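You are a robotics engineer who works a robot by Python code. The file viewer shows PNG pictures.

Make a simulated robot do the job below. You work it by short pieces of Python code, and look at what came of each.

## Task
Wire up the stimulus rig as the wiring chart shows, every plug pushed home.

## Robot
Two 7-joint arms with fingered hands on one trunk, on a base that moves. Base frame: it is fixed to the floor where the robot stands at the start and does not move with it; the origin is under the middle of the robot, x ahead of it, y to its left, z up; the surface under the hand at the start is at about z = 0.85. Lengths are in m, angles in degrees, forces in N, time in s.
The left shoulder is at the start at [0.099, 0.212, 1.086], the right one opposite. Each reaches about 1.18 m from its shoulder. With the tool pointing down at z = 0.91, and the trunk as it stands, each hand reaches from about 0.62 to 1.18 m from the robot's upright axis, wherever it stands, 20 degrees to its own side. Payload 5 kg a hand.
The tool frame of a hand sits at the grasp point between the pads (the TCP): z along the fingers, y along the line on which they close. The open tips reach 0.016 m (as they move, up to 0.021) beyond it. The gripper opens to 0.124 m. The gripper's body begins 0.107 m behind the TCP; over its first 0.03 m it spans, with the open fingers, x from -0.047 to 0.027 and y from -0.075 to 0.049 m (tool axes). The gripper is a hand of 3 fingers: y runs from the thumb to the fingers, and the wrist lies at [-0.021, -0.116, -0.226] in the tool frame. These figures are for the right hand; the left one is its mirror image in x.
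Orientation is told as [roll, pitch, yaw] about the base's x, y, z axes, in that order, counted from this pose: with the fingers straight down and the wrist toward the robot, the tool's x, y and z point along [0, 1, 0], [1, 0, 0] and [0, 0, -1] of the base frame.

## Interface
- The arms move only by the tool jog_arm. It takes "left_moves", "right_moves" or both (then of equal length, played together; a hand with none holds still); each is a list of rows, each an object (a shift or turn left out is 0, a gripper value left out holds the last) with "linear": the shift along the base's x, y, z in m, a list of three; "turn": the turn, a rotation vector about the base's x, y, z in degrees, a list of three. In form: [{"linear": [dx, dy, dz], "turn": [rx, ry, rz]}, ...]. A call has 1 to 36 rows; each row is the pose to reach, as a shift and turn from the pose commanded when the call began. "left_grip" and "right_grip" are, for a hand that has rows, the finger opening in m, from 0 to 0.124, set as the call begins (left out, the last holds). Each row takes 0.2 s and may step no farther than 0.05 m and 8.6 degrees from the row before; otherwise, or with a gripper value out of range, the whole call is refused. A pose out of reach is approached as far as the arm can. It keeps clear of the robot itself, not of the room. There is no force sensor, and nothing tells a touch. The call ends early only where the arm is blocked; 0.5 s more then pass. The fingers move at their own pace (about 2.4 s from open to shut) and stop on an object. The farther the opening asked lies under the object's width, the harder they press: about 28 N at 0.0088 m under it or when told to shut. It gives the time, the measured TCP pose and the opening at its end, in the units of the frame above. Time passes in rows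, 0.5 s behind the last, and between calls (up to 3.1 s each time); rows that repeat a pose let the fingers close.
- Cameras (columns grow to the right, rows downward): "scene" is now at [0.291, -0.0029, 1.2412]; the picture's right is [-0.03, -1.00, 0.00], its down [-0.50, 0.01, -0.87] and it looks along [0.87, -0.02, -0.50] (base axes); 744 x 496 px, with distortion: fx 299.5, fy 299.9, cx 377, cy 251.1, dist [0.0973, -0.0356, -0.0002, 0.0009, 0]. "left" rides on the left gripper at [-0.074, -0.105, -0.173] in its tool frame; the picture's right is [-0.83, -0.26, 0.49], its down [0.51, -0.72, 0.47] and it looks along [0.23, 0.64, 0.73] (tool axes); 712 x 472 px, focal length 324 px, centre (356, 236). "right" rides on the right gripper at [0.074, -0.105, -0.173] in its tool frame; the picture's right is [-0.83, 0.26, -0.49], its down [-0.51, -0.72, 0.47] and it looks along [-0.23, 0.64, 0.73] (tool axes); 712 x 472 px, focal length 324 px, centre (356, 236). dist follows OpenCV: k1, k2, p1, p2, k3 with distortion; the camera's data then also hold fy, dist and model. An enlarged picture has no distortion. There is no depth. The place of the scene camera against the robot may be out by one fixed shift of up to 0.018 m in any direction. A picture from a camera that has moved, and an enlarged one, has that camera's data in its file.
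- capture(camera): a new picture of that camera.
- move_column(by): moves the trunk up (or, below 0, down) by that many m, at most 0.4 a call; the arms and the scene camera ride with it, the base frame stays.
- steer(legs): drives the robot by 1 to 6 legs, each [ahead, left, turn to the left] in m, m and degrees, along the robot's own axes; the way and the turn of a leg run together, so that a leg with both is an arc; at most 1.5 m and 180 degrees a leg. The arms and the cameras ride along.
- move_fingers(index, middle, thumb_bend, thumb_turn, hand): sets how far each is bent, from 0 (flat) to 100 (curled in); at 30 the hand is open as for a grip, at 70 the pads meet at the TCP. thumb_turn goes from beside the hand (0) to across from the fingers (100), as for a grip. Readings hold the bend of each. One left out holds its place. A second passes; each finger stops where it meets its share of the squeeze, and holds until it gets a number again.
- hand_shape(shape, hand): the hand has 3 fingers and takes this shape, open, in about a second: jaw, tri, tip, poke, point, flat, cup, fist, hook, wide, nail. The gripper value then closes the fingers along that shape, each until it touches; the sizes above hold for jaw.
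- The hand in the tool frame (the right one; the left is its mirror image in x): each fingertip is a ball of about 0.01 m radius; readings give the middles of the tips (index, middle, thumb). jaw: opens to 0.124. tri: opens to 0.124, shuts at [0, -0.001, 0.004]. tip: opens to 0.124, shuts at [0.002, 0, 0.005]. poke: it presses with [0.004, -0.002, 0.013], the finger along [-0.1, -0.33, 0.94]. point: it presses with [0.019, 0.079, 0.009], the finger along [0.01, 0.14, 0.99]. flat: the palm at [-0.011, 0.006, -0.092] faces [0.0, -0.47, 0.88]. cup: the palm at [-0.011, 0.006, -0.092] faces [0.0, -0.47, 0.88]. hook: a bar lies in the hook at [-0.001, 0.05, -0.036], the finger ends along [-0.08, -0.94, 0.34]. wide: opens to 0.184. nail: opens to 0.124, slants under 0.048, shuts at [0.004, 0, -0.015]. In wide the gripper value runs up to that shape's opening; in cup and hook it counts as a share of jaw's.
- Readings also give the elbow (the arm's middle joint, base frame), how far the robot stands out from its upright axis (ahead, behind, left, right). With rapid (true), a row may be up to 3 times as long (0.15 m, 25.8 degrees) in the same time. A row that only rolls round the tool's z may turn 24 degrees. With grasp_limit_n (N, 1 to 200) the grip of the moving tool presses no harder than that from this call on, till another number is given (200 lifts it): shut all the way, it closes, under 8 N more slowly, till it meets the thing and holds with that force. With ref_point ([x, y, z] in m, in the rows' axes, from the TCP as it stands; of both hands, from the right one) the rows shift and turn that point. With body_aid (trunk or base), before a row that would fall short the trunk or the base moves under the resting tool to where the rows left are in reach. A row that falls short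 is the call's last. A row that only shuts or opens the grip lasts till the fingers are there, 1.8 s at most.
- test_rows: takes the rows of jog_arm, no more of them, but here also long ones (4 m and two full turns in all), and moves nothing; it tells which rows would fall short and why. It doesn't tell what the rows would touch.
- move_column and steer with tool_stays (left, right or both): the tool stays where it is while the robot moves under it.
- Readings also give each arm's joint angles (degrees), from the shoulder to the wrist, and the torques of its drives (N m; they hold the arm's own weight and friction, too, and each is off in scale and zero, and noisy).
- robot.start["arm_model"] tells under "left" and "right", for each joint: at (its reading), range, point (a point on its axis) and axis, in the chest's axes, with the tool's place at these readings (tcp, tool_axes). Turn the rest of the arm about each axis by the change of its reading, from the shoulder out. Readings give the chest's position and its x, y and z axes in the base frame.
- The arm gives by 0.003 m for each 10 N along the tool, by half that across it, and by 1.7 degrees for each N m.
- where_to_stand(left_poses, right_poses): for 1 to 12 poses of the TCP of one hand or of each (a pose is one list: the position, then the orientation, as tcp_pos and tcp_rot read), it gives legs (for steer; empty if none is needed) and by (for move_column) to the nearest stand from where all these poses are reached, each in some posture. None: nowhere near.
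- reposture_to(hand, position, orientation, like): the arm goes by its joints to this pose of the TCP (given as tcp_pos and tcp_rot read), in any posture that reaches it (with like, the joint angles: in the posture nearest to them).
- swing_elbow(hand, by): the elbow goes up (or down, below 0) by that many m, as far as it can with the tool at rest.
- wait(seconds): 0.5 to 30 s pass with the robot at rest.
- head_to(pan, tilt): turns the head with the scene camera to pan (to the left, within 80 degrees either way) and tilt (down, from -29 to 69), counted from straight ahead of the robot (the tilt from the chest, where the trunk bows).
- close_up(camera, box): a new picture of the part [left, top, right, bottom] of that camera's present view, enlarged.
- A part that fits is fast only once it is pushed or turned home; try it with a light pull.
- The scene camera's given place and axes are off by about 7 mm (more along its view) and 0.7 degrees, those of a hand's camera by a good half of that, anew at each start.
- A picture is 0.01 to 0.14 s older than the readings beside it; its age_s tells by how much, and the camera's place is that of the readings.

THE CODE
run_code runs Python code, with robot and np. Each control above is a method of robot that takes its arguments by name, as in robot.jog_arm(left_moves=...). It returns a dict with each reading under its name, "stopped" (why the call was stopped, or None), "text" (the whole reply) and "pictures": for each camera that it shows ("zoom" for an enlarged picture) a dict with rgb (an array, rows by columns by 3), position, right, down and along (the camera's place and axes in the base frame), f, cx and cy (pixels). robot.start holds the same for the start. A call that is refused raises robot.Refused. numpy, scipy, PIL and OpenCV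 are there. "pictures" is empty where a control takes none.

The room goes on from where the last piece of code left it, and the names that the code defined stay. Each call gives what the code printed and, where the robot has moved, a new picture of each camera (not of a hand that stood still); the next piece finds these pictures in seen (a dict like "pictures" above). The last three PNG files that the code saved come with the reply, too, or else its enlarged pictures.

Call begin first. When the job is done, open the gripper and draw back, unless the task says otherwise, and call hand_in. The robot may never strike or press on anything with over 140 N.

Request:
begin()

```text
The code runs in /workdir/runs/start0.
clock: 0.0
left_tcp_pos: [0.8316, -0.0116, 1.1824]
left_tcp_rot: [0.0, -0.1, 0.0]
left_grip_width: 0.1235
left_shape: jaw
left_bend: [30.0, 30.0, 30.0, 97.0]
left_fingertips: [[-0.0088, 0.0707, 0.0048], [0.0162, 0.0704, 0.0058], [0.0001, -0.0718, 0.002]]
left_joint angles: [123.9, 12.0, -43.1, 85.5, 43.7, -115.2, 45.9]
left_joint torques: [33.0, 0.37, 12.86, 3.21, -1.07, 1.21, -0.03]
left_elbow: [0.5749, 0.2892, 1.0947]
right_tcp_pos: [0.5885, -0.6216, 1.1262]
right_tcp_rot: [0.1, 0.0, 0.0]
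right_grip_width: 0.1236
right_shape: jaw
right_bend: [30.0, 30.0, 30.0, 97.0]
right_fingertips: [[0.0096, 0.0707, 0.0046], [-0.0165, 0.0721, 0.0056], [-0.0004, -0.0721, 0.0017]]
right_joint angles: [33.8, 86.6, 40.2, 103.1, 87.5, -91.4, 10.9]
right_joint torques: [15.55, 37.18, 17.88, -1.7, 0.04, 2.26, 0.44]
right_elbow: [0.128, -0.6892, 1.08]
trunk travel left (down, up): [-0.275, 0.288]
robot x, y, heading: [-0.0015, 0.0019, 0.1]
stands out: [0.928, 0.297, 0.378, 0.764]
chest position: [0.0829, -0.0003, 1.0977]
chest axes: [[0.8074, 0.0, -0.59], [0.0, 1.0, 0.0], [0.59, 0.0, 0.8074]]
head pan, tilt: [-1.4, 29.8]
at 0 s; pictures: scene, right, left
```

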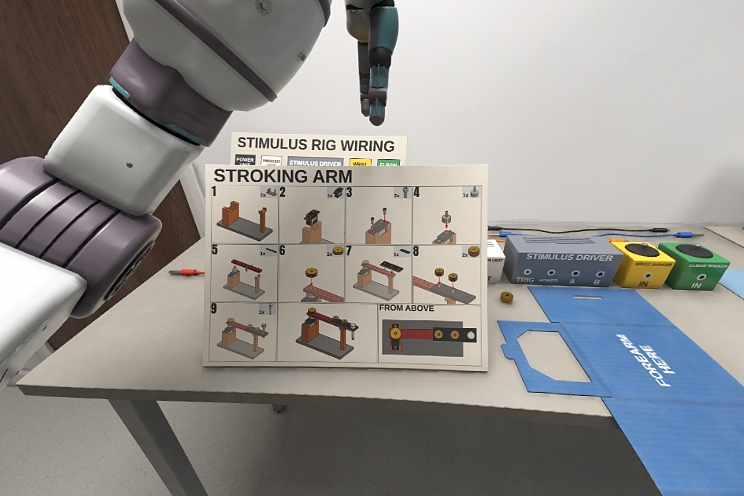

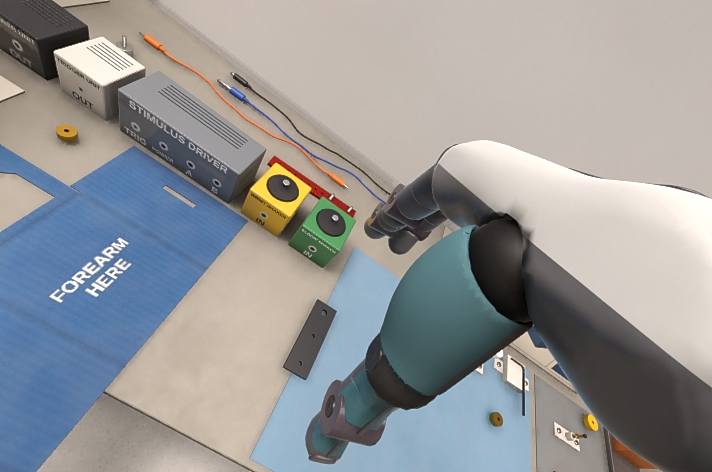

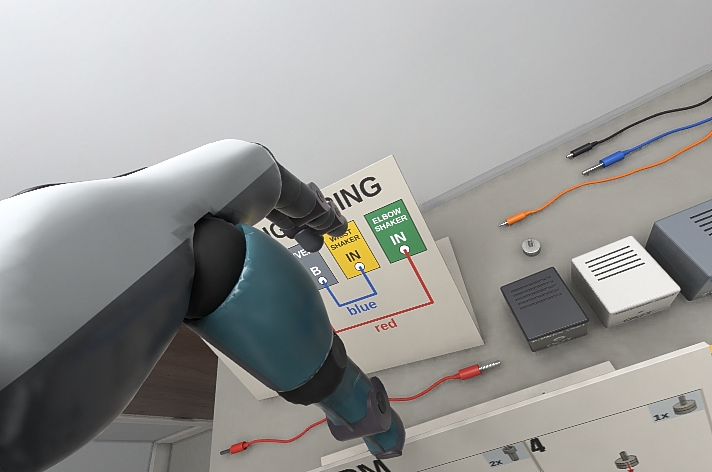

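```python
import numpy as np, cv2, json
from PIL import Image
s=robot.start
for k,v in s.items():
    if k not in('pictures','text'): print(k, v)
for c,p in s['pictures'].items():
    print(c,{k:(v if k!='rgb' else v.shape) for k,v in p.items()})
r=robot.close_up(camera='left',box=[230,140,520,400])
print(r['text'])
```

```text
stopped None
clock 0.0
left_tcp_pos [0.8316, -0.0116, 1.1824]
left_tcp_rot [0.0, -0.1, 0.0]
left_grip_width 0.1235
left_shape jaw
left_bend [30.0, 30.0, 30.0, 97.0]
left_fingertips [[-0.0088, 0.0707, 0.0048], [0.0162, 0.0704, 0.0058], [0.0001, -0.0718, 0.002]]
left_joint angles [123.9, 12.0, -43.1, 85.5, 43.7, -115.2, 45.9]
left_joint torques [33.0, 0.37, 12.86, 3.21, -1.07, 1.21, -0.03]
left_elbow [0.5749, 0.2892, 1.0947]
right_tcp_pos [0.5885, -0.6216, 1.1262]
right_tcp_rot [0.1, 0.0, 0.0]
right_grip_width 0.1236
right_shape jaw
right_bend [30.0, 30.0, 30.0, 97.0]
right_fingertips [[0.0096, 0.0707, 0.0046], [-0.0165, 0.0721, 0.0056], [-0.0004, -0.0721, 0.0017]]
right_joint angles [33.8, 86.6, 40.2, 103.1, 87.5, -91.4, 10.9]
right_joint torques [15.55, 37.18, 17.88, -1.7, 0.04, 2.26, 0.44]
right_elbow [0.128, -0.6892, 1.08]
trunk travel left (down, up) [-0.275, 0.288]
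robot x, y, heading [-0.0015, 0.0019, 0.1]
stands out [0.928, 0.297, 0.378, 0.764]
chest position [0.0829, -0.0003, 1.0977]
chest axes [[0.8074, 0.0, -0.59], [0.0, 1.0, 0.0], [0.59, 0.0, 0.8074]]
head pan, tilt [-1.4, 29.8]
arm_model {'left': {'at': [123.88, 12.0, -43.08, 85.47, 43.66, -115.17, 45.88], 'range': [[-66.0, 170.0], [-23.0, 147.0], [-147.0, 147.0], [2.0, 144.0], [-164.0, 164.0], [-115.0, 115.0], [-172.0, 172.0]], 'point': [[0.02, 0.1279, 0.0], [0.02, 0.2117, 0.0], [0.1365, 0.2416, 0.0783], [0.3981, 0.2872, 0.2855], [0.3963, 0.2047, 0.4057], [0.3289, 0.0096, 0.6238], [0.3816, 0.0097, 0.6079]], 'axis': [[0.0, -1.0, 0.0], [-0.5575, 0.0, 0.8302], [-0.812, -0.2079, -0.5453], [0.5069, -0.7144, -0.4824], [0.2242, 0.6497, -0.7264], [-0.208, -0.6963, -0.687], [-0.9571, -0.0001, 0.2899]], 'slides': [False, False, False, False, False, False, False], 'tcp': [0.5555, -0.0117, 0.51], 'tool_axes': [[-0.0002, 1.0, -0.0002], [0.8075, 0.0002, 0.5899], [0.5899, 0.0, -0.8075]]}, 'right': {'at': [33.82, 86.55, 40.2, 103.11, 87.55, -91.36, 10.87], 'range': [[-66.0, 170.0], [-23.0, 147.0], [-147.0, 147.0], [2.0, 144.0], [-164.0, 164.0], [-115.0, 115.0], [-172.0, 172.0]], 'point': [[0.02, -0.128, 0.0], [0.02, -0.2117, 0.0], [0.0248, -0.355, -0.0072], [0.0459, -0.6907, 0.0106], [0.0862, -0.6993, 0.1504], [0.1647, -0.6426, 0.4347], [0.2173, -0.6427, 0.4188]], 'axis': [[0.0, -1.0, 0.0], [-0.8308, 0.0, -0.5566], [0.0335, -0.9982, -0.05], [-0.9606, -0.046, 0.2741], [0.2612, 0.1885, 0.9467], [0.054, -0.9821, 0.1807], [0.9573, -0.0005, -0.2891]], 'slides': [False, False, False, False, False, False, False], 'tcp': [0.3913, -0.6214, 0.3211], 'tool_axes': [[0.0005, 1.0, -0.0002], [0.807, -0.0003, 0.5906], [0.5906, -0.0004, -0.807]]}}
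scene {'position': array([ 0.291 , -0.0029,  1.2412]), 'right': array([-0.0252, -0.9997,  0.    ]), 'down': array([-0.4971,  0.0125, -0.8676]), 'along': array([ 0.8673, -0.0219, -0.4973]), 'f': 299.5, 'cx': 377.0, 'cy': 251.1, 'fy': 299.9, 'dist': array([ 0.0973, -0.0356, -0.0002,  0.0009,  0.    ]), 'model': 'radial', 'age_s': 0.022, 'rgb': (496, 744, 3)}
right {'position': array([ 0.4839, -0.5478,  1.2997]), 'right': array([ 0.2604, -0.8306,  0.4922]), 'down': array([-0.7217, -0.5061, -0.4723]), 'along': array([ 0.6414, -0.2323, -0.7312]), 'f': 324.4, 'cx': 356.0, 'cy': 236.0, 'age_s': 0.031, 'rgb': (472, 712, 3)}
left {'position': array([ 0.7288, -0.0858,  1.3563]), 'right': array([-0.2596, -0.8308, -0.4922]), 'down': array([-0.7236,  0.5049, -0.4707]), 'along': array([ 0.6397,  0.2339, -0.7323]), 'f': 324.4, 'cx': 356.0, 'cy': 236.0, 'age_s': 0.055, 'rgb': (472, 712, 3)}
1.82 times; it has an f, cx and cy of its own
at 0 s; pictures: 002_zoom.png
```

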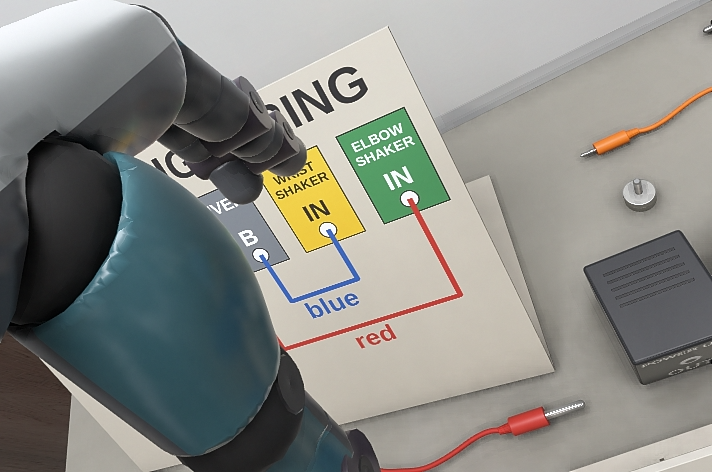

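```python
from scipy.spatial.transform import Rotation as Rot
R0=np.array([[0,1,0],[1,0,0],[0,0,-1]],float).T   # columns tool axes
state={}
def upd(r):
    for k,v in r.items():
        if k not in('text','pictures'): state[k]=v
    return r
upd(robot.start)
def rotm(rpy): return Rot.from_euler('xyz',rpy,degrees=True).as_matrix()@R0
def rpy_of(R): return Rot.from_matrix(R@R0.T).as_euler('xyz',degrees=True)
def pose(h): return np.array(state[h+'_tcp_pos']), rotm(state[h+'_tcp_rot'])
def ray(p,u,v):
    if 'dist' in p and p.get('dist') is not None:
        K=np.array([[p['f'],0,p['cx']],[0,p.get('fy',p['f']),p['cy']],[0,0,1]])
        x,y=cv2.undistortPoints(np.array([[[u,v]]],float),K,np.array(p['dist'],float))[0,0]
    else:
        x,y=(u-p['cx'])/p['f'],(v-p['cy'])/p.get('fy',p['f'])
    d=np.array(p['along'])+x*np.array(p['right'])+y*np.array(p['down'])
    return np.array(p['position']),d/np.linalg.norm(d)
def onz(p,u,v,z):
    o,d=ray(p,u,v); return o+d*(z-o[2])/d[2]
def proj(p,X):
    X=np.array(X)-p['position']; z=X@p['along']; x=X@p['right']/z; y=X@p['down']/z
    if 'dist' in p and p.get('dist') is not None:
        k1,k2,p1,p2,k3=p['dist']; r2=x*x+y*y; g=1+k1*r2+k2*r2**2+k3*r2**3
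        x,y=x*g+2*p1*x*y+p2*(r2+2*x*x), y*g+p1*(r2+2*y*y)+2*p2*x*y
    return np.array([p['cx']+p['f']*x,p['cy']+p.get('fy',p['f'])*y])
def tri(obs):
    A=np.zeros((3,3));b=np.zeros(3);rs=[]
    for p,u,v in obs:
        o,d=ray(p,u,v);M=np.eye(3)-np.outer(d,d);A+=M;b+=M@o;rs.append((o,d))
    X=np.linalg.solve(A,b)
    return X,[float(np.linalg.norm(np.cross(X-o,d))) for o,d in rs]
def save(p,name):
    Image.fromarray(np.asarray(p['rgb'] if isinstance(p,dict) else p).astype(np.uint8)).save(name)
np.set_printoptions(precision=4,suppress=True)
rows=[{'linear':[0,0.04*i,0.0]} for i in range(1,7)]
r=upd(robot.jog_arm(left_moves=rows)); print(r['text'])
r=upd(robot.head_to(pan=-35,tilt=32)); print(r['text'])
```

```text
clock: 2.4
left_tcp_pos: [0.8292, 0.2308, 1.1825]
left_tcp_rot: [0.0, -0.1, 0.0]
left_grip_width: 0.1235
left_shape: jaw
left_bend: [30.0, 30.0, 30.0, 97.0]
left_fingertips: [[-0.0088, 0.0707, 0.0048], [0.0157, 0.0717, 0.0053], [0.0001, -0.0718, 0.002]]
left_joint angles: [130.8, 41.8, -56.0, 91.3, 66.4, -100.8, 40.2]
left_joint torques: [29.8, -1.63, 16.78, -1.33, -1.21, 1.46, -0.18]
left_elbow: [0.4726, 0.5111, 1.14]
right_tcp_pos: [0.5886, -0.6217, 1.1261]
right_tcp_rot: [0.1, 0.0, 0.0]
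right_grip_width: 0.1236
right_shape: jaw
right_bend: [30.0, 30.0, 30.0, 97.0]
right_fingertips: [[0.0096, 0.0707, 0.0046], [-0.0165, 0.0721, 0.0056], [-0.0004, -0.0721, 0.0017]]
right_joint angles: [33.7, 86.4, 40.1, 103.2, 87.4, -91.3, 10.9]
right_joint torques: [15.45, 37.26, 17.28, -1.23, 0.09, 2.28, 0.39]
right_elbow: [0.128, -0.6892, 1.08]
left joints allow a turn about the tool's z of: [120.0, -100.0]
trunk travel left (down, up): [-0.275, 0.288]
robot x, y, heading: [-0.0015, 0.0019, 0.1]
stands out: [0.926, 0.297, 0.604, 0.764]
chest position: [0.0827, -0.0001, 1.0989]
chest axes: [[0.8086, 0.0001, -0.5884], [0.0, 1.0, 0.0001], [0.5884, -0.0001, 0.8086]]
head pan, tilt: [-1.4, 29.8]
clock: 3.8
left_tcp_pos: [0.8291, 0.2309, 1.1825]
left_tcp_rot: [0.0, -0.1, 0.0]
left_grip_width: 0.1235
left_shape: jaw
left_bend: [30.0, 30.0, 30.0, 97.0]
left_fingertips: [[-0.0088, 0.0707, 0.0048], [0.0157, 0.0717, 0.0053], [0.0001, -0.0718, 0.002]]
left_joint angles: [130.8, 41.8, -56.0, 91.3, 66.4, -100.8, 40.2]
left_joint torques: [30.15, -0.74, 18.02, -1.66, -1.21, 1.29, -0.27]
left_elbow: [0.4726, 0.5111, 1.14]
right_tcp_pos: [0.5885, -0.6216, 1.1262]
right_tcp_rot: [0.1, 0.0, 0.0]
right_grip_width: 0.1236
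right_shape: jaw
right_bend: [30.0, 30.0, 30.0, 97.0]
right_fingertips: [[0.0096, 0.0707, 0.0046], [-0.0165, 0.0721, 0.0056], [-0.0004, -0.0721, 0.0017]]
right_joint angles: [33.7, 86.3, 40.1, 103.2, 87.4, -91.3, 10.9]
right_joint torques: [15.56, 37.0, 16.92, -1.22, 0.06, 2.21, 0.4]
right_elbow: [0.128, -0.6892, 1.08]
trunk travel left (down, up): [-0.275, 0.288]
robot x, y, heading: [-0.0015, 0.0019, 0.1]
stands out: [0.926, 0.297, 0.605, 0.764]
chest position: [0.0827, 0.0001, 1.0989]
chest axes: [[0.8086, 0.0, -0.5883], [0.0, 1.0, 0.0], [0.5883, 0.0, 0.8086]]
head pan, tilt: [-35.1, 32.0]
at 4 s; pictures: scene, left
```

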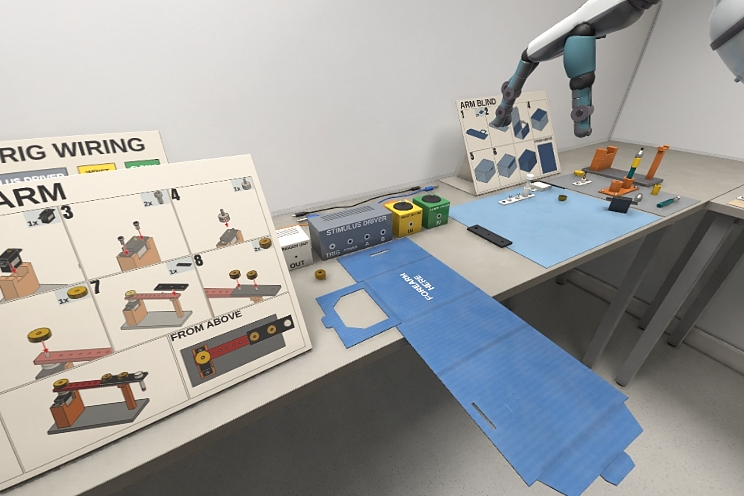

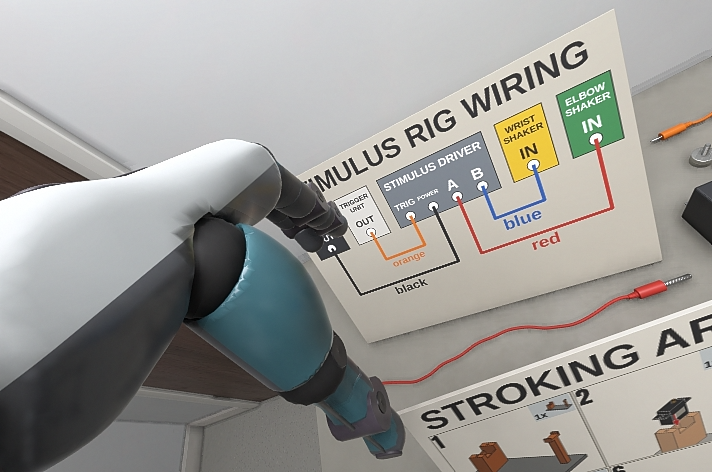

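```python
L1=seen['left']; S1=seen['scene']
r=robot.close_up(camera='left',box=[290,10,680,330])
r=robot.close_up(camera='scene',box=[260,170,470,310])
r=robot.close_up(camera='right',box=[0,0,400,280])
```

```text
at 4 s; pictures: 006_zoom.png, 007_zoom.png, 008_zoom.png
```

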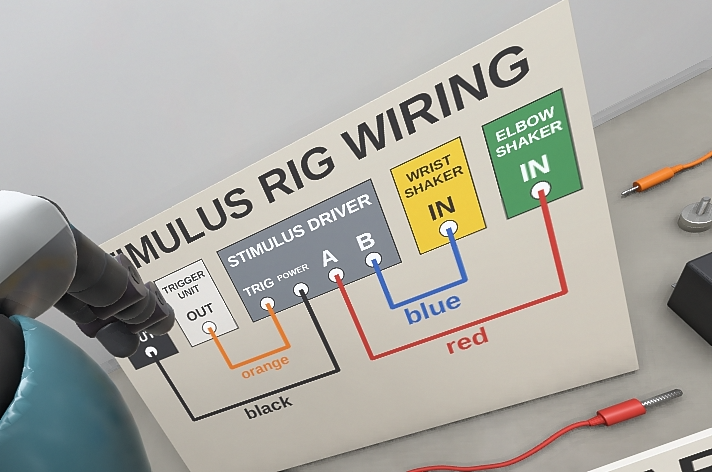

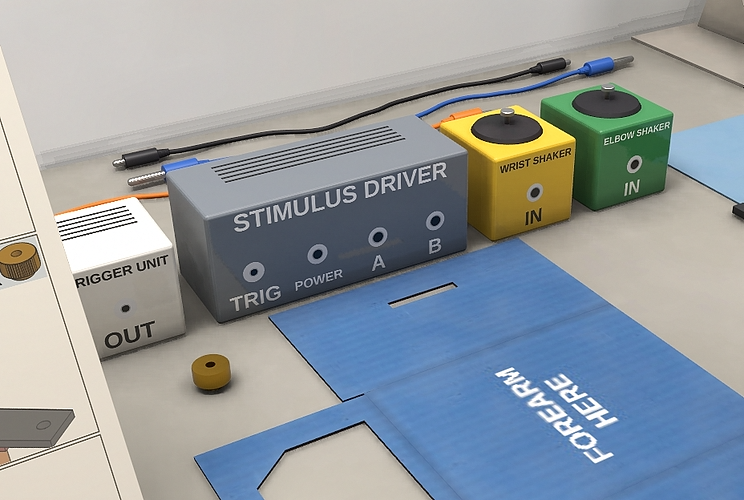

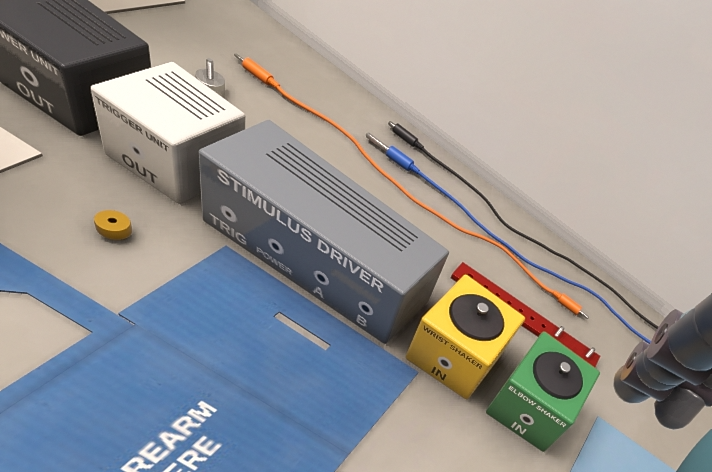

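```python
S0=robot.start['pictures']['scene']; Rr0=robot.start['pictures']['right']; L0=robot.start['pictures']['left']
def show(name,obs):
    X,e=tri(obs); print(name,X,np.round(e,4)); return X
show('TRIG',[(S0,527,271),(Rr0,135.5,126.5)])
show('POWER',[(S0,550.5,272),(Rr0,163.5,145.5)])
show('A',[(S0,575.5,272.5),(Rr0,190.5,164.5)])
show('B',[(S0,600,273.5),(Rr0,216,182.5)])
show('wrist',[(S0,648.5,275),(Rr0,263,215)])
show('elbow',[(S0,703.5,276.5),(Rr0,312,248.5)])
show('knob',[(S0,507,295),(Rr0,66,130)])
show('orangeL tip',[(L0,499,224),(Rr0,139,33)])
show('blueL tip',[(L0,583,173),(Rr0,217,79)])
show('blackL tip',[(L0,566,156),(Rr0,231,72)])
show('redR tip',[(L0,500,363),(L1,692,276)])
for n,p,u,v in [('redR tip',L0,500,363),('redL',L0,220,452),('orangeR',Rr0,348,187),('chart front L',S0,203,367),('chart front R',S0,488,372),('table corner',S0,18,385),('table edge',S0,610,415),('wiring R',L0,484,344),('wiring L',L0,258,400),('stroke back R',L0,613,369),('wall',Rr0,300,120),('wall2',L0,560,150)]:
    print(n,onz(p,u,v,0.853))
```

```text
TRIG [ 0.8025 -0.3217  0.8948] [0.0019 0.0019]
POWER [ 0.7974 -0.3649  0.8958] [0.0015 0.0015]
A [ 0.7908 -0.4085  0.8985] [0.0016 0.0016]
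B [ 0.7848 -0.4503  0.9   ] [0.0014 0.0014]
wrist [ 0.7734 -0.5293  0.9041] [0.001 0.001]
elbow [ 0.7607 -0.6143  0.9092] [0.0001 0.0001]
knob [ 0.7533 -0.2655  0.8749] [0.0001 0.0001]
orangeL tip [ 1.0303 -0.1681  0.8458] [0.0009 0.0009]
blueL tip [ 1.0372 -0.3153  0.8498] [0.0007 0.0007]
blackL tip [ 1.0838 -0.3197  0.8471] [0.0008 0.0008]
redR tip [ 0.833  -0.0586  0.8636] [0.0005 0.0005]
redR tip [ 0.8357 -0.058   0.853 ]
redL [0.8887 0.4649 0.853 ]
orangeR [ 0.9785 -0.6378  0.853 ]
chart front L [0.62   0.2543 0.853 ]
chart front R [ 0.5978 -0.1779  0.853 ]
table corner [0.6005 0.4976 0.853 ]
table edge [ 0.5337 -0.311   0.853 ]
wiring R [ 0.8665 -0.0513  0.853 ]
wiring L [0.9446 0.3676 0.853 ]
stroke back R [ 0.7814 -0.1689  0.853 ]
wall [ 1.0736 -0.4843  0.853 ]
wall2 [ 1.0956 -0.3176  0.853 ]
at 4 s; pictures: none, as the robot has not moved
```

```python
def brief(r=None):
    if r is not None:
        upd(r)
        if r.get('stopped'): print('STOPPED:',r['stopped'])
    for h in('left','right'):
        print(h,state[h+'_tcp_pos'],state[h+'_tcp_rot'],'w',state[h+'_grip_width'],state[h+'_shape'],'q',state[h+'_joint angles'],'elb',state[h+'_elbow'])
    print('t',state['clock'],'base',state['robot x, y, heading'],'chest',state['chest position'],'trunk',state['trunk travel left (down, up)'],'out',state['stands out'])
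r=robot.move_column(by=0.25); brief(r); print(state['chest axes'])
r=robot.head_to(pan=-25,tilt=45); brief(r)
```

```text
left [0.8352, 0.2273, 1.4297] [0.0, 0.1, -0.2] w 0.1235 jaw q [101.7, 29.8, -39.5, 79.8, 49.7, -105.9, 28.0] elb [0.4641, 0.4309, 1.3391]
right [0.5909, -0.6222, 1.3734] [0.0, 0.4, 0.1] w 0.1236 jaw q [20.6, 101.3, 15.7, 96.3, 98.2, -73.0, 9.7] elb [0.0562, -0.6787, 1.4463]
t 7.4 base [-0.0013, 0.0019, 0.1] chest [0.0176, -0.0016, 1.3463] trunk [-0.525, 0.038] out [0.93, 0.26, 0.525, 0.761]
[[0.9638, 0.0003, -0.2666], [-0.0002, 1.0, 0.0005], [0.2666, -0.0005, 0.9638]]
left [0.8316, 0.2284, 1.4331] [0.2, -0.1, -0.2] w 0.1235 jaw q [101.8, 29.9, -39.5, 79.9, 49.6, -105.9, 28.0] elb [0.4615, 0.4307, 1.3437]
right [0.5875, -0.6206, 1.3759] [-0.1, 0.1, 0.0] w 0.1236 jaw q [20.8, 101.3, 15.8, 96.3, 98.2, -73.1, 9.6] elb [0.0562, -0.6787, 1.4463]
t 8.5 base [-0.0015, 0.0019, 0.1] chest [0.0155, 0.0011, 1.3462] trunk [-0.525, 0.038] out [0.928, 0.26, 0.526, 0.76]
at 9 s; pictures: scene, right, left
```

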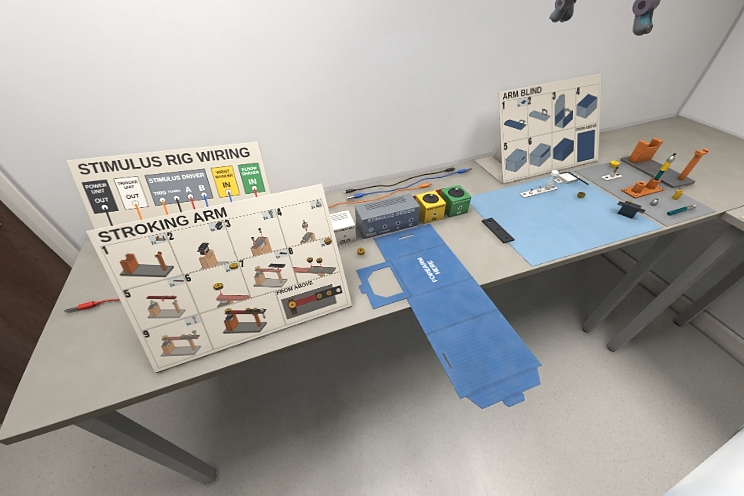

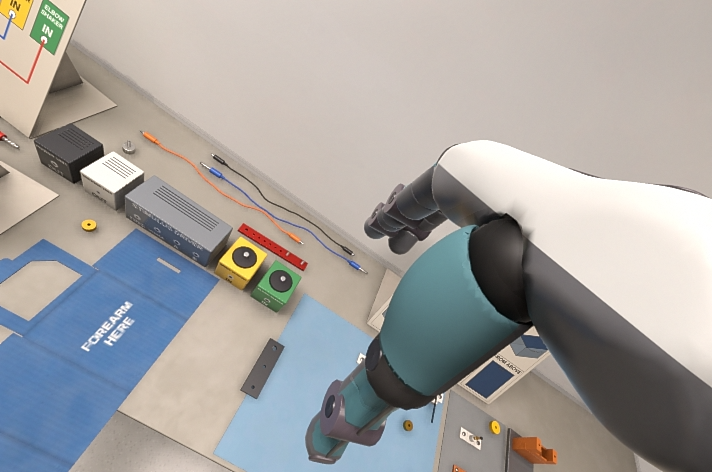

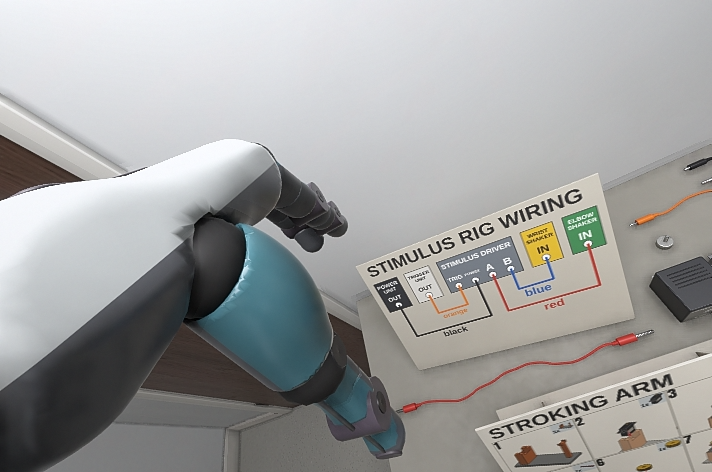

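```python
views=[]
def cap(cam,keep=True):
    r=robot.capture(camera=cam); p=dict(r['pictures'][cam]); p['cam']=cam
    if cam!='scene': p['tcp']=pose(cam)
    if keep: views.append(p); p['id']=len(views)-1
    return p
def zoom(cam,box):
    r=robot.close_up(camera=cam,box=[int(round(b)) for b in box]); p=dict(r['pictures']['zoom']); p['cam']=cam
    if cam!='scene': p['tcp']=pose(cam)
    return p
def mkrows(p0,Ra,wps,step=0.035,astep=6.0,n=None):
    rows=[];pp,RR=np.array(p0,float),Ra
    for (p,R) in wps:
        p=np.array(p,float); R=RR if R is None else R
        rv=Rot.from_matrix(R@RR.T).as_rotvec()
        k=n or max(1,int(np.ceil(np.linalg.norm(p-pp)/step)),int(np.ceil(np.degrees(np.linalg.norm(rv))/astep)))
        for i in range(1,k+1):
            pi=pp+(p-pp)*i/k; Ri=Rot.from_rotvec(rv*i/k).as_matrix()@RR
            rows.append((pi,Ri))
        pp,RR=p,R
    return rows
def rel(rows,p0,Ra):
    return [{'linear':[float(x) for x in (p-p0)],'turn':[float(x) for x in Rot.from_matrix(R@Ra.T).as_rotvec(degrees=True)]} for p,R in rows]
def go(h,p=None,R=None,wps=None,step=0.035,astep=6.0,grip=None,hold=0,**kw):
    p0,Ra=pose(h)
    if wps is None: wps=[(p0 if p is None else p,R)]
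    rows=mkrows(p0,Ra,wps,step,astep); rows+= [rows[-1]]*hold
    while rows:
        ch,rows=rows[:36],rows[36:]
        a={h+'_moves':rel(ch,p0,Ra)}
        if grip is not None: a[h+'_grip']=grip
        r=upd(robot.jog_arm(**a,**kw))
        if r.get('stopped'): print('STOPPED',r['stopped']); break
        p0,Ra=ch[-1]
    pe,Re=pose(h)
    e=np.linalg.norm(pe-ch[-1][0]); ea=np.degrees(np.linalg.norm(Rot.from_matrix(Re@ch[-1][1].T).as_rotvec()))
    if e>0.004 or ea>1.5: print('OFF TARGET',h,round(e,4),round(ea,2))
    return r
def test(h,wps,step=0.05,astep=8.0):
    p0,Ra=pose(h); rows=rel([(np.array(p,float),R) for p,R in wps],p0,Ra)
    r=robot.test_rows(**{h+'_moves':rows}); print(r['text']); return r
for c in('scene','left','right'): cap(c)
plan=[([0.70,-0.55,1.25],[0,0,0]),([0.80,-0.62,1.17],[0,0,0]),([0.85,-0.45,1.20],[0,0,20]),([0.72,-0.50,1.12],[0,0,-20])]
for p,e in plan:
    go('right',p,rotm(e)); v=cap('right'); save(v,f"v{v['id']}.png")
brief()
```

```text
OFF TARGET right 0.0041 0.37
left [0.832, 0.2305, 1.4322] [0.1, -0.1, -0.2] w 0.1235 jaw q [101.9, 29.7, -39.1, 79.9, 49.4, -106.1, 27.9] elb [0.4632, 0.4302, 1.3427]
right [0.7198, -0.4996, 1.1207] [0.3, -0.5, -19.8] w 0.1237 jaw q [-17.9, 130.5, 8.0, 103.5, 75.9, -32.1, 72.6] elb [0.2372, -0.5724, 1.5836]
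t 15.6 base [-0.0015, 0.0019, 0.1] chest [0.0154, 0.0006, 1.3455] trunk [-0.525, 0.038] out [0.927, 0.26, 0.525, 0.663]
at 16 s; pictures: scene, right, v4.png, v5.png, v6.png
```

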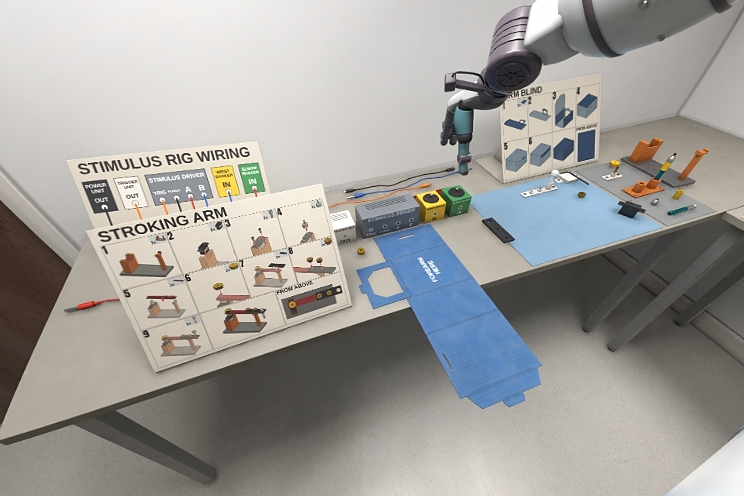

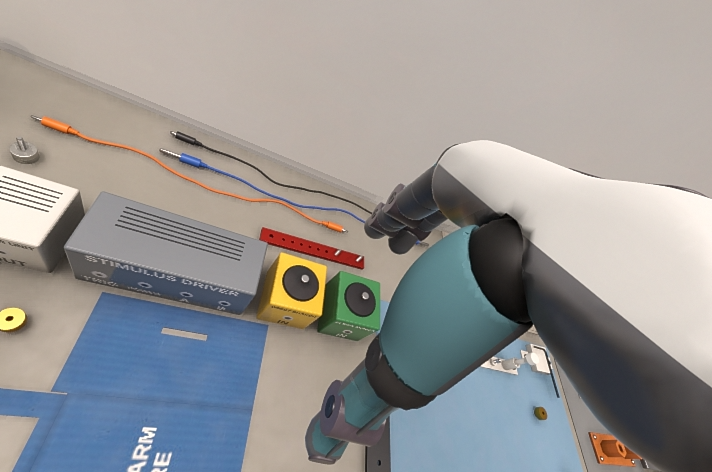

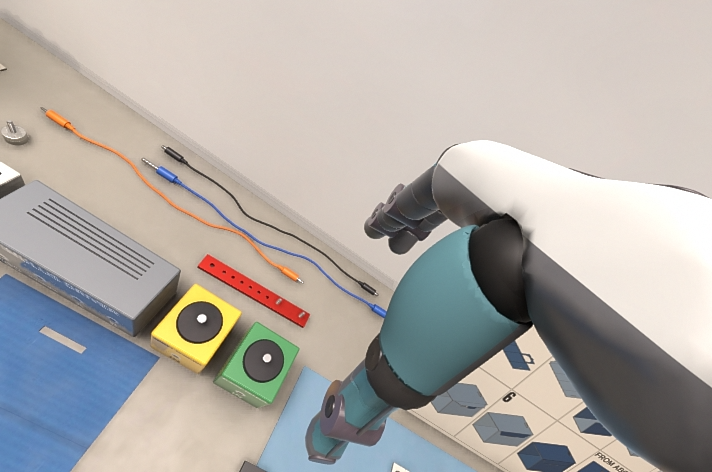

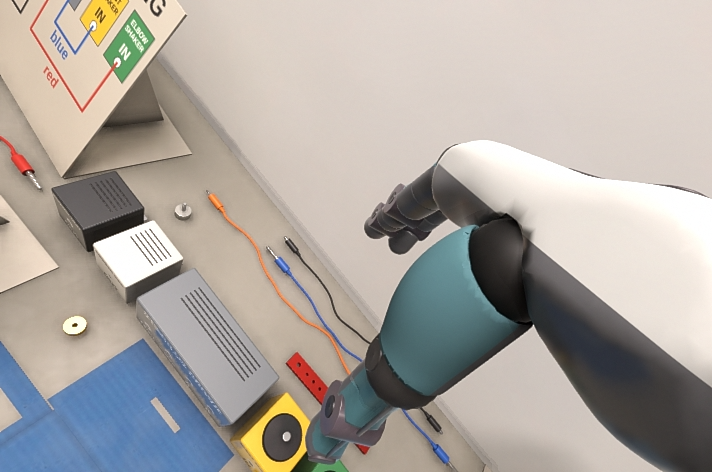

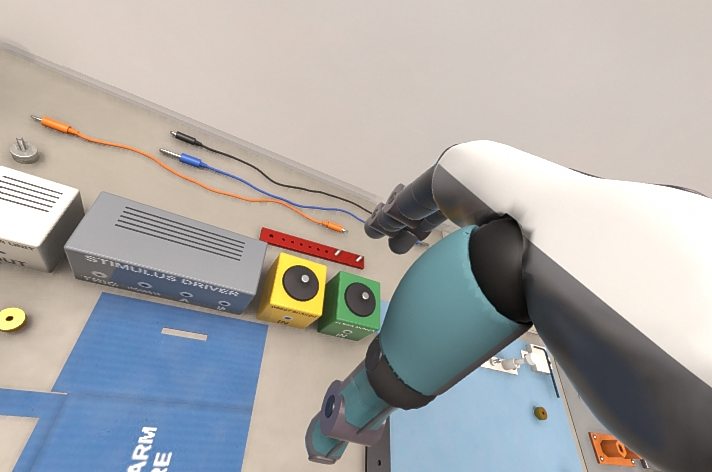

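```python
S2=views[0]
for n,u,v in [('card a',481,408),('card b',508,406),('card c',524,399),('card d',541,383),('card e',460,398),('card edge L',410,305),('card edge R',480,286),('table L',0,443),('table R',663,229)]:
    print(n,onz(S2,u,v,0.853))
go('right',[0.6,-0.65,1.25],rotm([0,0,20])); v=cap('right')
plan=[([0.75,0.05,1.35],[0,0,-30]),([0.75,-0.12,1.27],[0,0,-30]),([0.8,-0.2,1.25],[0,0,0])]
for p,e in plan:
    go('left',p,rotm(e)); v=cap('left'); save(v,f"v{v['id']}.png")
r=robot.head_to(pan=-10,tilt=69); brief(r)
```

```text
card a [ 0.2706 -0.3121  0.853 ]
card b [ 0.2526 -0.3617  0.853 ]
card c [ 0.25   -0.3991  0.853 ]
card d [ 0.2594 -0.453   0.853 ]
card e [ 0.3015 -0.2862  0.853 ]
card edge L [ 0.5331 -0.3053  0.853 ]
card edge R [ 0.5088 -0.504   0.853 ]
table L [0.5911 0.497  0.853 ]
table R [ 0.4608 -1.142   0.853 ]
left [0.8003, -0.1975, 1.2511] [0.1, -0.6, 0.0] w 0.1235 jaw q [97.6, 1.1, -61.1, 76.7, 39.0, -98.9, 59.0] elb [0.5121, 0.1878, 1.2938]
right [0.5987, -0.6499, 1.2496] [-0.2, 0.1, 19.9] w 0.1237 jaw q [24.2, 100.9, -3.8, 92.0, 113.7, -59.9, -21.8] elb [0.0604, -0.6843, 1.4334]
t 23.5 base [-0.0015, 0.0019, 0.1] chest [0.0158, 0.0005, 1.3451] trunk [-0.525, 0.038] out [0.895, 0.26, 0.291, 0.799]
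at 24 s; pictures: scene, right, left, v8.png, v9.png, v10.png
```

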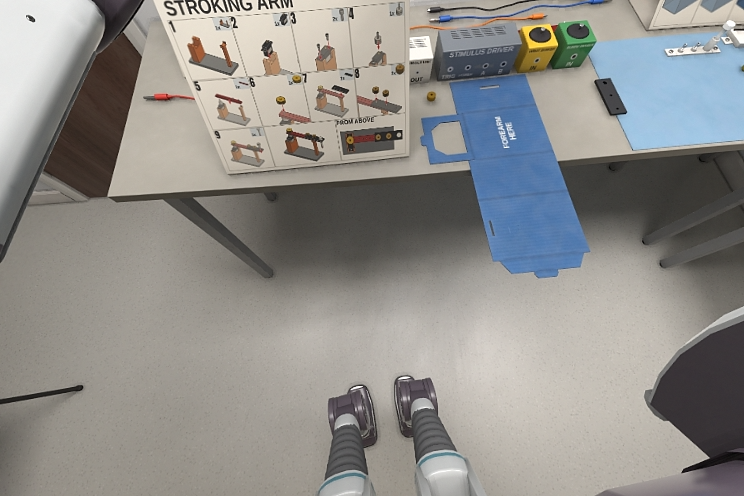

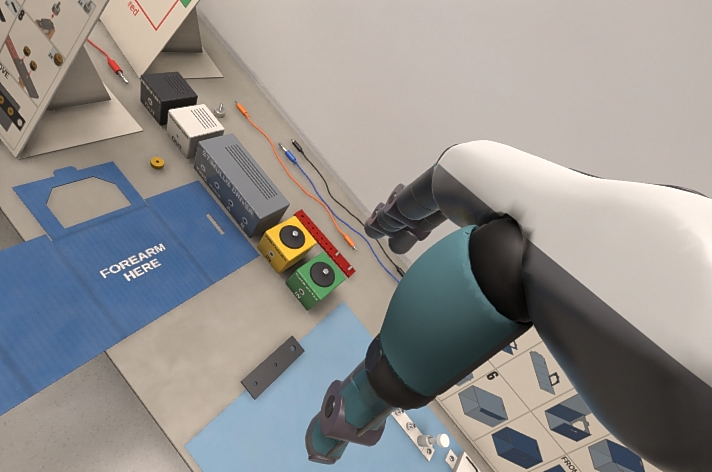

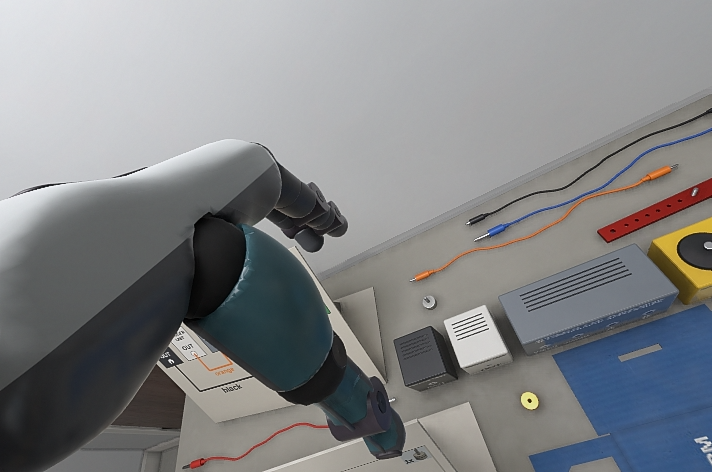

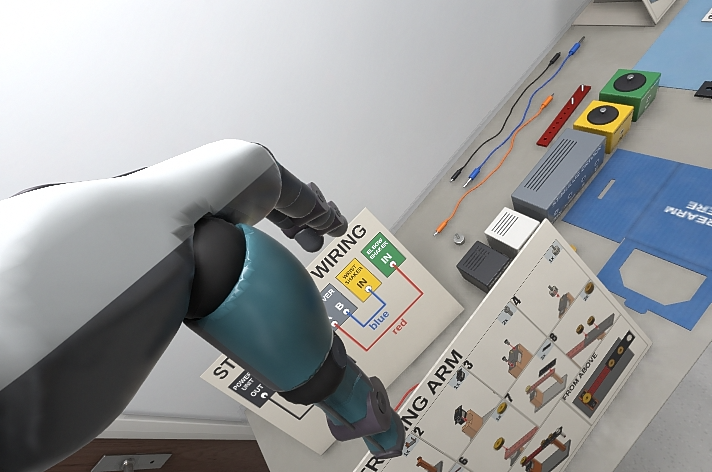

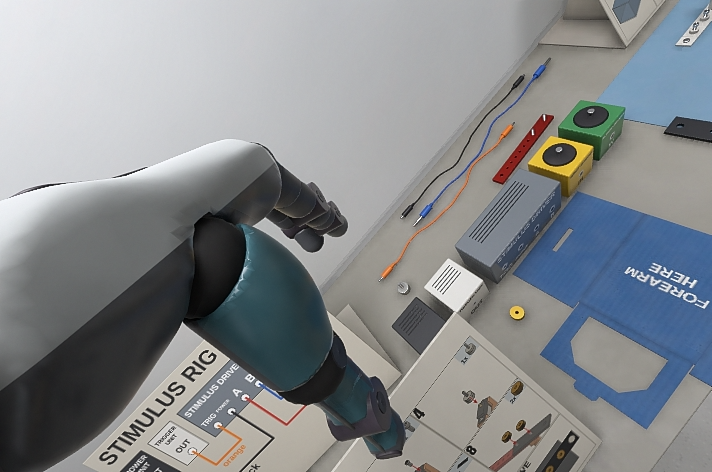

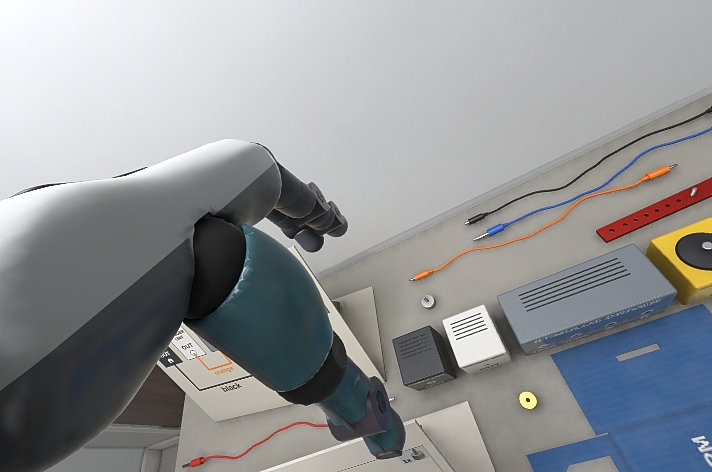

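```python
from scipy.optimize import least_squares
cap('scene')
sift=cv2.SIFT_create(contrastThreshold=0.02)
def feats(p):
    if 'kp' not in p:
        g=cv2.cvtColor(np.asarray(p['rgb']).astype(np.uint8),cv2.COLOR_RGB2GRAY)
        g=cv2.resize(g,None,fx=2,fy=2,interpolation=cv2.INTER_CUBIC)
        k,d=sift.detectAndCompute(g,None)
        uv=np.array([x.pt for x in k]); uv=(uv-0.25+0.5)/2-0.5   # pixel index coordinates
        d=np.sqrt(d/(d.sum(1,keepdims=True)+1e-9))
        sz=np.array([x.size for x in k])/2
        m=sz<14
        p['kp']=uv[m];p['des']=d[m].astype(np.float32)
        p['rays']=np.array([ray(p,u,v)[1] for u,v in p['kp']])
    return p
def match(a,b,tol=0.03):
    feats(a);feats(b)
    ms=cv2.BFMatcher().knnMatch(a['des'],b['des'],k=2); out=[]
    for m,n in ms:
        if m.distance<0.72*n.distance:
            X,e=tri([(a,*a['kp'][m.queryIdx]),(b,*b['kp'][m.trainIdx])])
            da=np.linalg.norm(X-a['position'])
            if 0.82<X[2]<1.2 and 0.4<X[0]<1.2 and e[0]/da<tol/2 and da>0.27 and (X-a['position'])@a['along']>0: out.append((m.queryIdx,m.trainIdx))
    return out
M={}
for i in range(len(views)):
    for j in range(i+1,len(views)):
        m=match(views[i],views[j])
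        M[i,j]=m
print([ (v['id'],v['cam']) for v in views])
print({k:len(v) for k,v in M.items() if len(v)>4})
```

```text
[(0, 'scene'), (1, 'left'), (2, 'right'), (3, 'right'), (4, 'right'), (5, 'right'), (6, 'right'), (7, 'right'), (8, 'left'), (9, 'left'), (10, 'left'), (11, 'scene')]
{(0, 1): 225, (0, 2): 43, (0, 3): 26, (0, 4): 24, (0, 5): 25, (0, 6): 7, (0, 7): 44, (0, 8): 224, (0, 9): 174, (0, 10): 16, (0, 11): 283, (1, 2): 33, (1, 5): 26, (1, 8): 204, (1, 9): 189, (1, 10): 38, (2, 3): 232, (2, 4): 28, (2, 5): 118, (2, 6): 66, (2, 7): 224, (2, 8): 25, (2, 9): 24, (2, 10): 8, (2, 11): 15, (3, 4): 137, (3, 5): 66, (3, 6): 139, (3, 7): 233, (3, 8): 6, (3, 9): 34, (3, 10): 26, (3, 11): 6, (4, 5): 35, (4, 6): 38, (4, 7): 92, (4, 8): 6, (4, 9): 17, (4, 10): 9, (5, 6): 38, (5, 7): 34, (5, 8): 33, (5, 9): 34, (5, 10): 11, (6, 7): 53, (6, 9): 19, (6, 10): 18, (6, 11): 5, (7, 8): 12, (7, 9): 40, (7, 10): 11, (7, 11): 29, (8, 9): 299, (8, 10): 24, (8, 11): 61, (9, 10): 78, (9, 11): 25, (10, 11): 5}
at 24 s; pictures: none, as the robot has not moved
```

```python
CAL={c:np.zeros(6) for c in('scene','left','right')}
def camR(p): 
    R=np.array([p['right'],p['down'],p['along']],float).T
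    U,_,Vt=np.linalg.svd(R); return U@Vt
def normxy(p,uv):
    uv=np.asarray(uv,float).reshape(-1,2)
    if p.get('dist') is not None:
        K=np.array([[p['f'],0,p['cx']],[0,p.get('fy',p['f']),p['cy']],[0,0,1]])
        return cv2.undistortPointsIter(uv.reshape(-1,1,2),K,np.array(p['dist'],float),None,None,(3,50,1e-9)).reshape(-1,2)
    return np.c_[(uv[:,0]-p['cx'])/p['f'],(uv[:,1]-p['cy'])/p.get('fy',p['f'])]
def build_tracks(M):
    par={}
    def f(x):
        while par.setdefault(x,x)!=x: par[x]=par[par[x]];x=par[x]
        return x
    def key(i,a): return (i,)+tuple(np.round(views[i]['kp'][a],2))
    for (i,j),m in M.items():
        for a,b in m: par[f(key(i,a))]=f(key(j,b))
    T={}
    for x in list(par): T.setdefault(f(x),[]).append(x)
    return [t for t in T.values() if len({x[0] for x in t})==len(t)]
def BA(tracks,iters=3,sig_p=0.0007,sig_r=0.0012,verbose=True):
    cams=['scene','left','right']; nV=len(views)
    x=np.r_[np.concatenate([CAL[c] for c in cams]),np.zeros(6*nV)]
    Rs=[camR(v) for v in views]; Ps=[np.array(v['position']) for v in views]
    for it in range(iters):
        vi=np.array([o[0] for t in tracks for o in t]); ti=np.array([k for k,t in enumerate(tracks) for o in t])
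        xy=np.array([normxy(views[o[0]],[o[1]+0.5,o[2]+0.5])[0] for t in tracks for o in t])
        dc=np.c_[xy,np.ones(len(xy))]
        def solve(x):
            RR=[];PP=[]
            for k,v in enumerate(views):
                c=x[6*cams.index(v['cam']):][:6]+x[18+6*k:][:6]
                RR.append(Rs[k]@Rot.from_rotvec(c[3:]).as_matrix()); PP.append(Ps[k]+Rs[k]@c[:3])
            RR=np.array(RR)[vi];PP=np.array(PP)[vi]
            d=np.einsum('nij,nj->ni',RR,dc); d/=np.linalg.norm(d,axis=1,keepdims=True)
            w=np.ones(len(d))
            for _ in range(2):
                Mx=(np.eye(3)-d[:,:,None]*d[:,None,:])*w[:,None,None]
                A=np.zeros((len(tracks),3,3));b=np.zeros((len(tracks),3))
                np.add.at(A,ti,Mx);np.add.at(b,ti,np.einsum('nij,nj->ni',Mx,PP))
                X=np.linalg.solve(A+1e-9*np.eye(3),b[...,None])[...,0]
                w=1/np.sum((X[ti]-PP)**2,1)
            Xc=np.einsum('nji,nj->ni',RR,X[ti]-PP)
            return (Xc[:,:2]/Xc[:,2:]-xy)*320,X
        def res(x):
            e,_=solve(x); e=e/0.4
            n=np.linalg.norm(e,axis=1,keepdims=True)+1e-9
            e=e*np.sqrt(np.log1p((n/1.5)**2))*1.5/n
            pr=np.r_[x[:6]/[.012,.012,.012,.012,.012,.012],x[6:18]/np.tile([.004,.004,.005,.007,.007,.007],2),x[18:]/np.tile([sig_p]*3+[sig_r]*3,nV)]
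            return np.r_[e.ravel(),pr]
        sol=least_squares(res,x,x_scale=1e-3,max_nfev=25); x=sol.x
        e,X=solve(x); n=np.linalg.norm(e,axis=1)
        bad=set(ti[n>[3,1.5,1.2,1.2][it]]); 
        if verbose: print(it,len(tracks),'median',np.median(n),'bad',len(bad))
        Xk=X[[k for k in range(len(tracks)) if k not in bad]]
        tracks=[t for k,t in enumerate(tracks) if k not in bad]
    cov=np.linalg.inv(sol.jac.T@sol.jac); sd=np.sqrt(np.diag(cov))
    for k,c in enumerate(cams):
        print(c,'t mm',x[6*k:6*k+3]*1000,'r deg',np.degrees(x[6*k+3:6*k+6]),'sd',sd[6*k:6*k+3]*1000,np.degrees(sd[6*k+3:6*k+6]))
    return x,tracks,Xk
tr=build_tracks(M); print(len(tr))
x,tr2,Xk=BA(tr)
print(np.round(x[18:].reshape(-1,6)*[1000,1000,1000,57.3,57.3,57.3],2))
```

```text
1999
0 1999 median 0.15340836395096347 bad 119
1 1880 median 0.13940768017727517 bad 70
2 1810 median 0.13207936902180004 bad 25
scene t mm [-1.9058 -2.2795 12.1422] r deg [ 0.2614 -0.521   0.6725] sd [1.3803 1.54   1.9396] [0.1    0.0819 0.097 ]
left t mm [-0.137  -5.5938 -3.8034] r deg [-0.0675  0.2045 -0.1593] sd [1.468  1.2853 1.7752] [0.0915 0.0748 0.0858]
right t mm [ 1.9653 -4.955  -3.2885] r deg [ 0.4011 -0.1359  0.0112] sd [1.2763 1.4777 1.8723] [0.0771 0.0847 0.0858]
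[[-0.57  0.62 -0.12 -0.05  0.02 -0.01]
 [-0.64  0.81 -0.24 -0.03  0.   -0.  ]
 [ 0.16 -0.21  0.65  0.03  0.04  0.02]
 [ 0.73 -0.34 -0.25 -0.1  -0.03 -0.05]
 [-0.3   2.22  0.37  0.01  0.   -0.02]
 [-0.39 -1.14  0.22  0.02  0.01  0.06]
 [-0.22 -0.66 -0.91  0.06 -0.01 -0.01]
 [ 0.07 -0.01 -0.14 -0.01 -0.02 -0.  ]
 [-0.46 -0.37  0.58  0.02 -0.05 -0.06]
 [ 0.98 -0.2  -0.01 -0.03  0.02  0.05]
 [ 0.11 -0.41 -0.41  0.04  0.04  0.01]
 [ 0.56 -0.63  0.16  0.05 -0.02  0.01]]
at 24 s; pictures: none, as the robot has not moved
```

```python
for k,c in enumerate(['scene','left','right']): CAL[c]=x[6*k:6*k+6].copy()
def C(p):
    q=dict(p); R=camR(p); c=CAL[p['cam']]
    q['position']=np.array(p['position'])+R@c[:3]; R2=R@Rot.from_rotvec(c[3:]).as_matrix()
    q['right'],q['down'],q['along']=R2.T; return q
def projN(p,X):
    X=np.asarray(X,float)-p['position']; z=X@p['along']; x=X@p['right']/z; y=X@p['down']/z
    if p.get('dist') is not None:
        k1,k2,p1,p2,k3=p['dist']; r2=x*x+y*y; g=1+k1*r2+k2*r2**2+k3*r2**3
        x,y=x*g+2*p1*x*y+p2*(r2+2*x*x), y*g+p1*(r2+2*y*y)+2*p2*x*y
    u=p['cx']+p['f']*x; v=p['cy']+p.get('fy',p['f'])*y
    u=np.where(z>0,u,-1e4)
    return np.stack([u,v],-1)
def topdown(p,xr,yr,z,res=0.001,grid=0.05):
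    q=C(p); xs=np.arange(xr[1],xr[0],-res); ys=np.arange(yr[1],yr[0],-res)
    X,Y=np.meshgrid(xs,ys,indexing='ij'); uv=projN(q,np.stack([X,Y,np.full_like(X,z)],-1))-0.5
    im=cv2.remap(np.asarray(p['rgb']).astype(np.uint8),uv[...,0].astype(np.float32),uv[...,1].astype(np.float32),cv2.INTER_CUBIC)
    if grid:
        ov=im.copy()
        for gx in np.arange(np.ceil(xr[0]/grid)*grid,xr[1],grid):
            r_=int(round((xr[1]-gx)/res)); cv2.line(ov,(0,r_),(im.shape[1],r_),(0,255,255),1); cv2.putText(im,f'{gx:.2f}',(2,r_-2),0,0.4,(255,0,255),1); cv2.putText(ov,f'{gx:.2f}',(2,r_-2),0,0.4,(255,0,255),1)
        for gy in np.arange(np.ceil(yr[0]/grid)*grid,yr[1],grid):
            c_=int(round((yr[1]-gy)/res)); cv2.line(ov,(c_,0),(c_,im.shape[0]),(0,255,255),1); cv2.putText(im,f'{gy:.2f}',(c_+2,12),0,0.4,(255,0,255),1); cv2.putText(ov,f'{gy:.2f}',(c_+2,12),0,0.4,(255,0,255),1)
        im=cv2.addWeighted(im,0.7,ov,0.3,0)
    return im
m=(Xk[:,2]<0.87)&(Xk[:,2]>0.83); print(np.histogram(Xk[m,2],bins=np.arange(0.83,0.871,0.002)))
save(topdown(views[5],(0.6,1.15),(-0.9,0.05),0.853),'m1.png')
save(topdown(views[7],(0.45,1.15),(-0.9,0.1),0.853),'m2.png')
save(topdown(views[1],(0.65,1.15),(-0.35,0.6),0.853),'m3.png')
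```

```text
(array([  0,   0,   3,   2,   1,   7,   1,   1,   4,   3,   4,  16,  27,
        39, 110,  95,  46,  55,  48,  31]), array([0.83 , 0.832, 0.834, 0.836, 0.838, 0.84 , 0.842, 0.844, 0.846,
       0.848, 0.85 , 0.852, 0.854, 0.856, 0.858, 0.86 , 0.862, 0.864,
       0.866, 0.868, 0.87 ]))
at 24 s; pictures: m1.png, m2.png, m3.png
```

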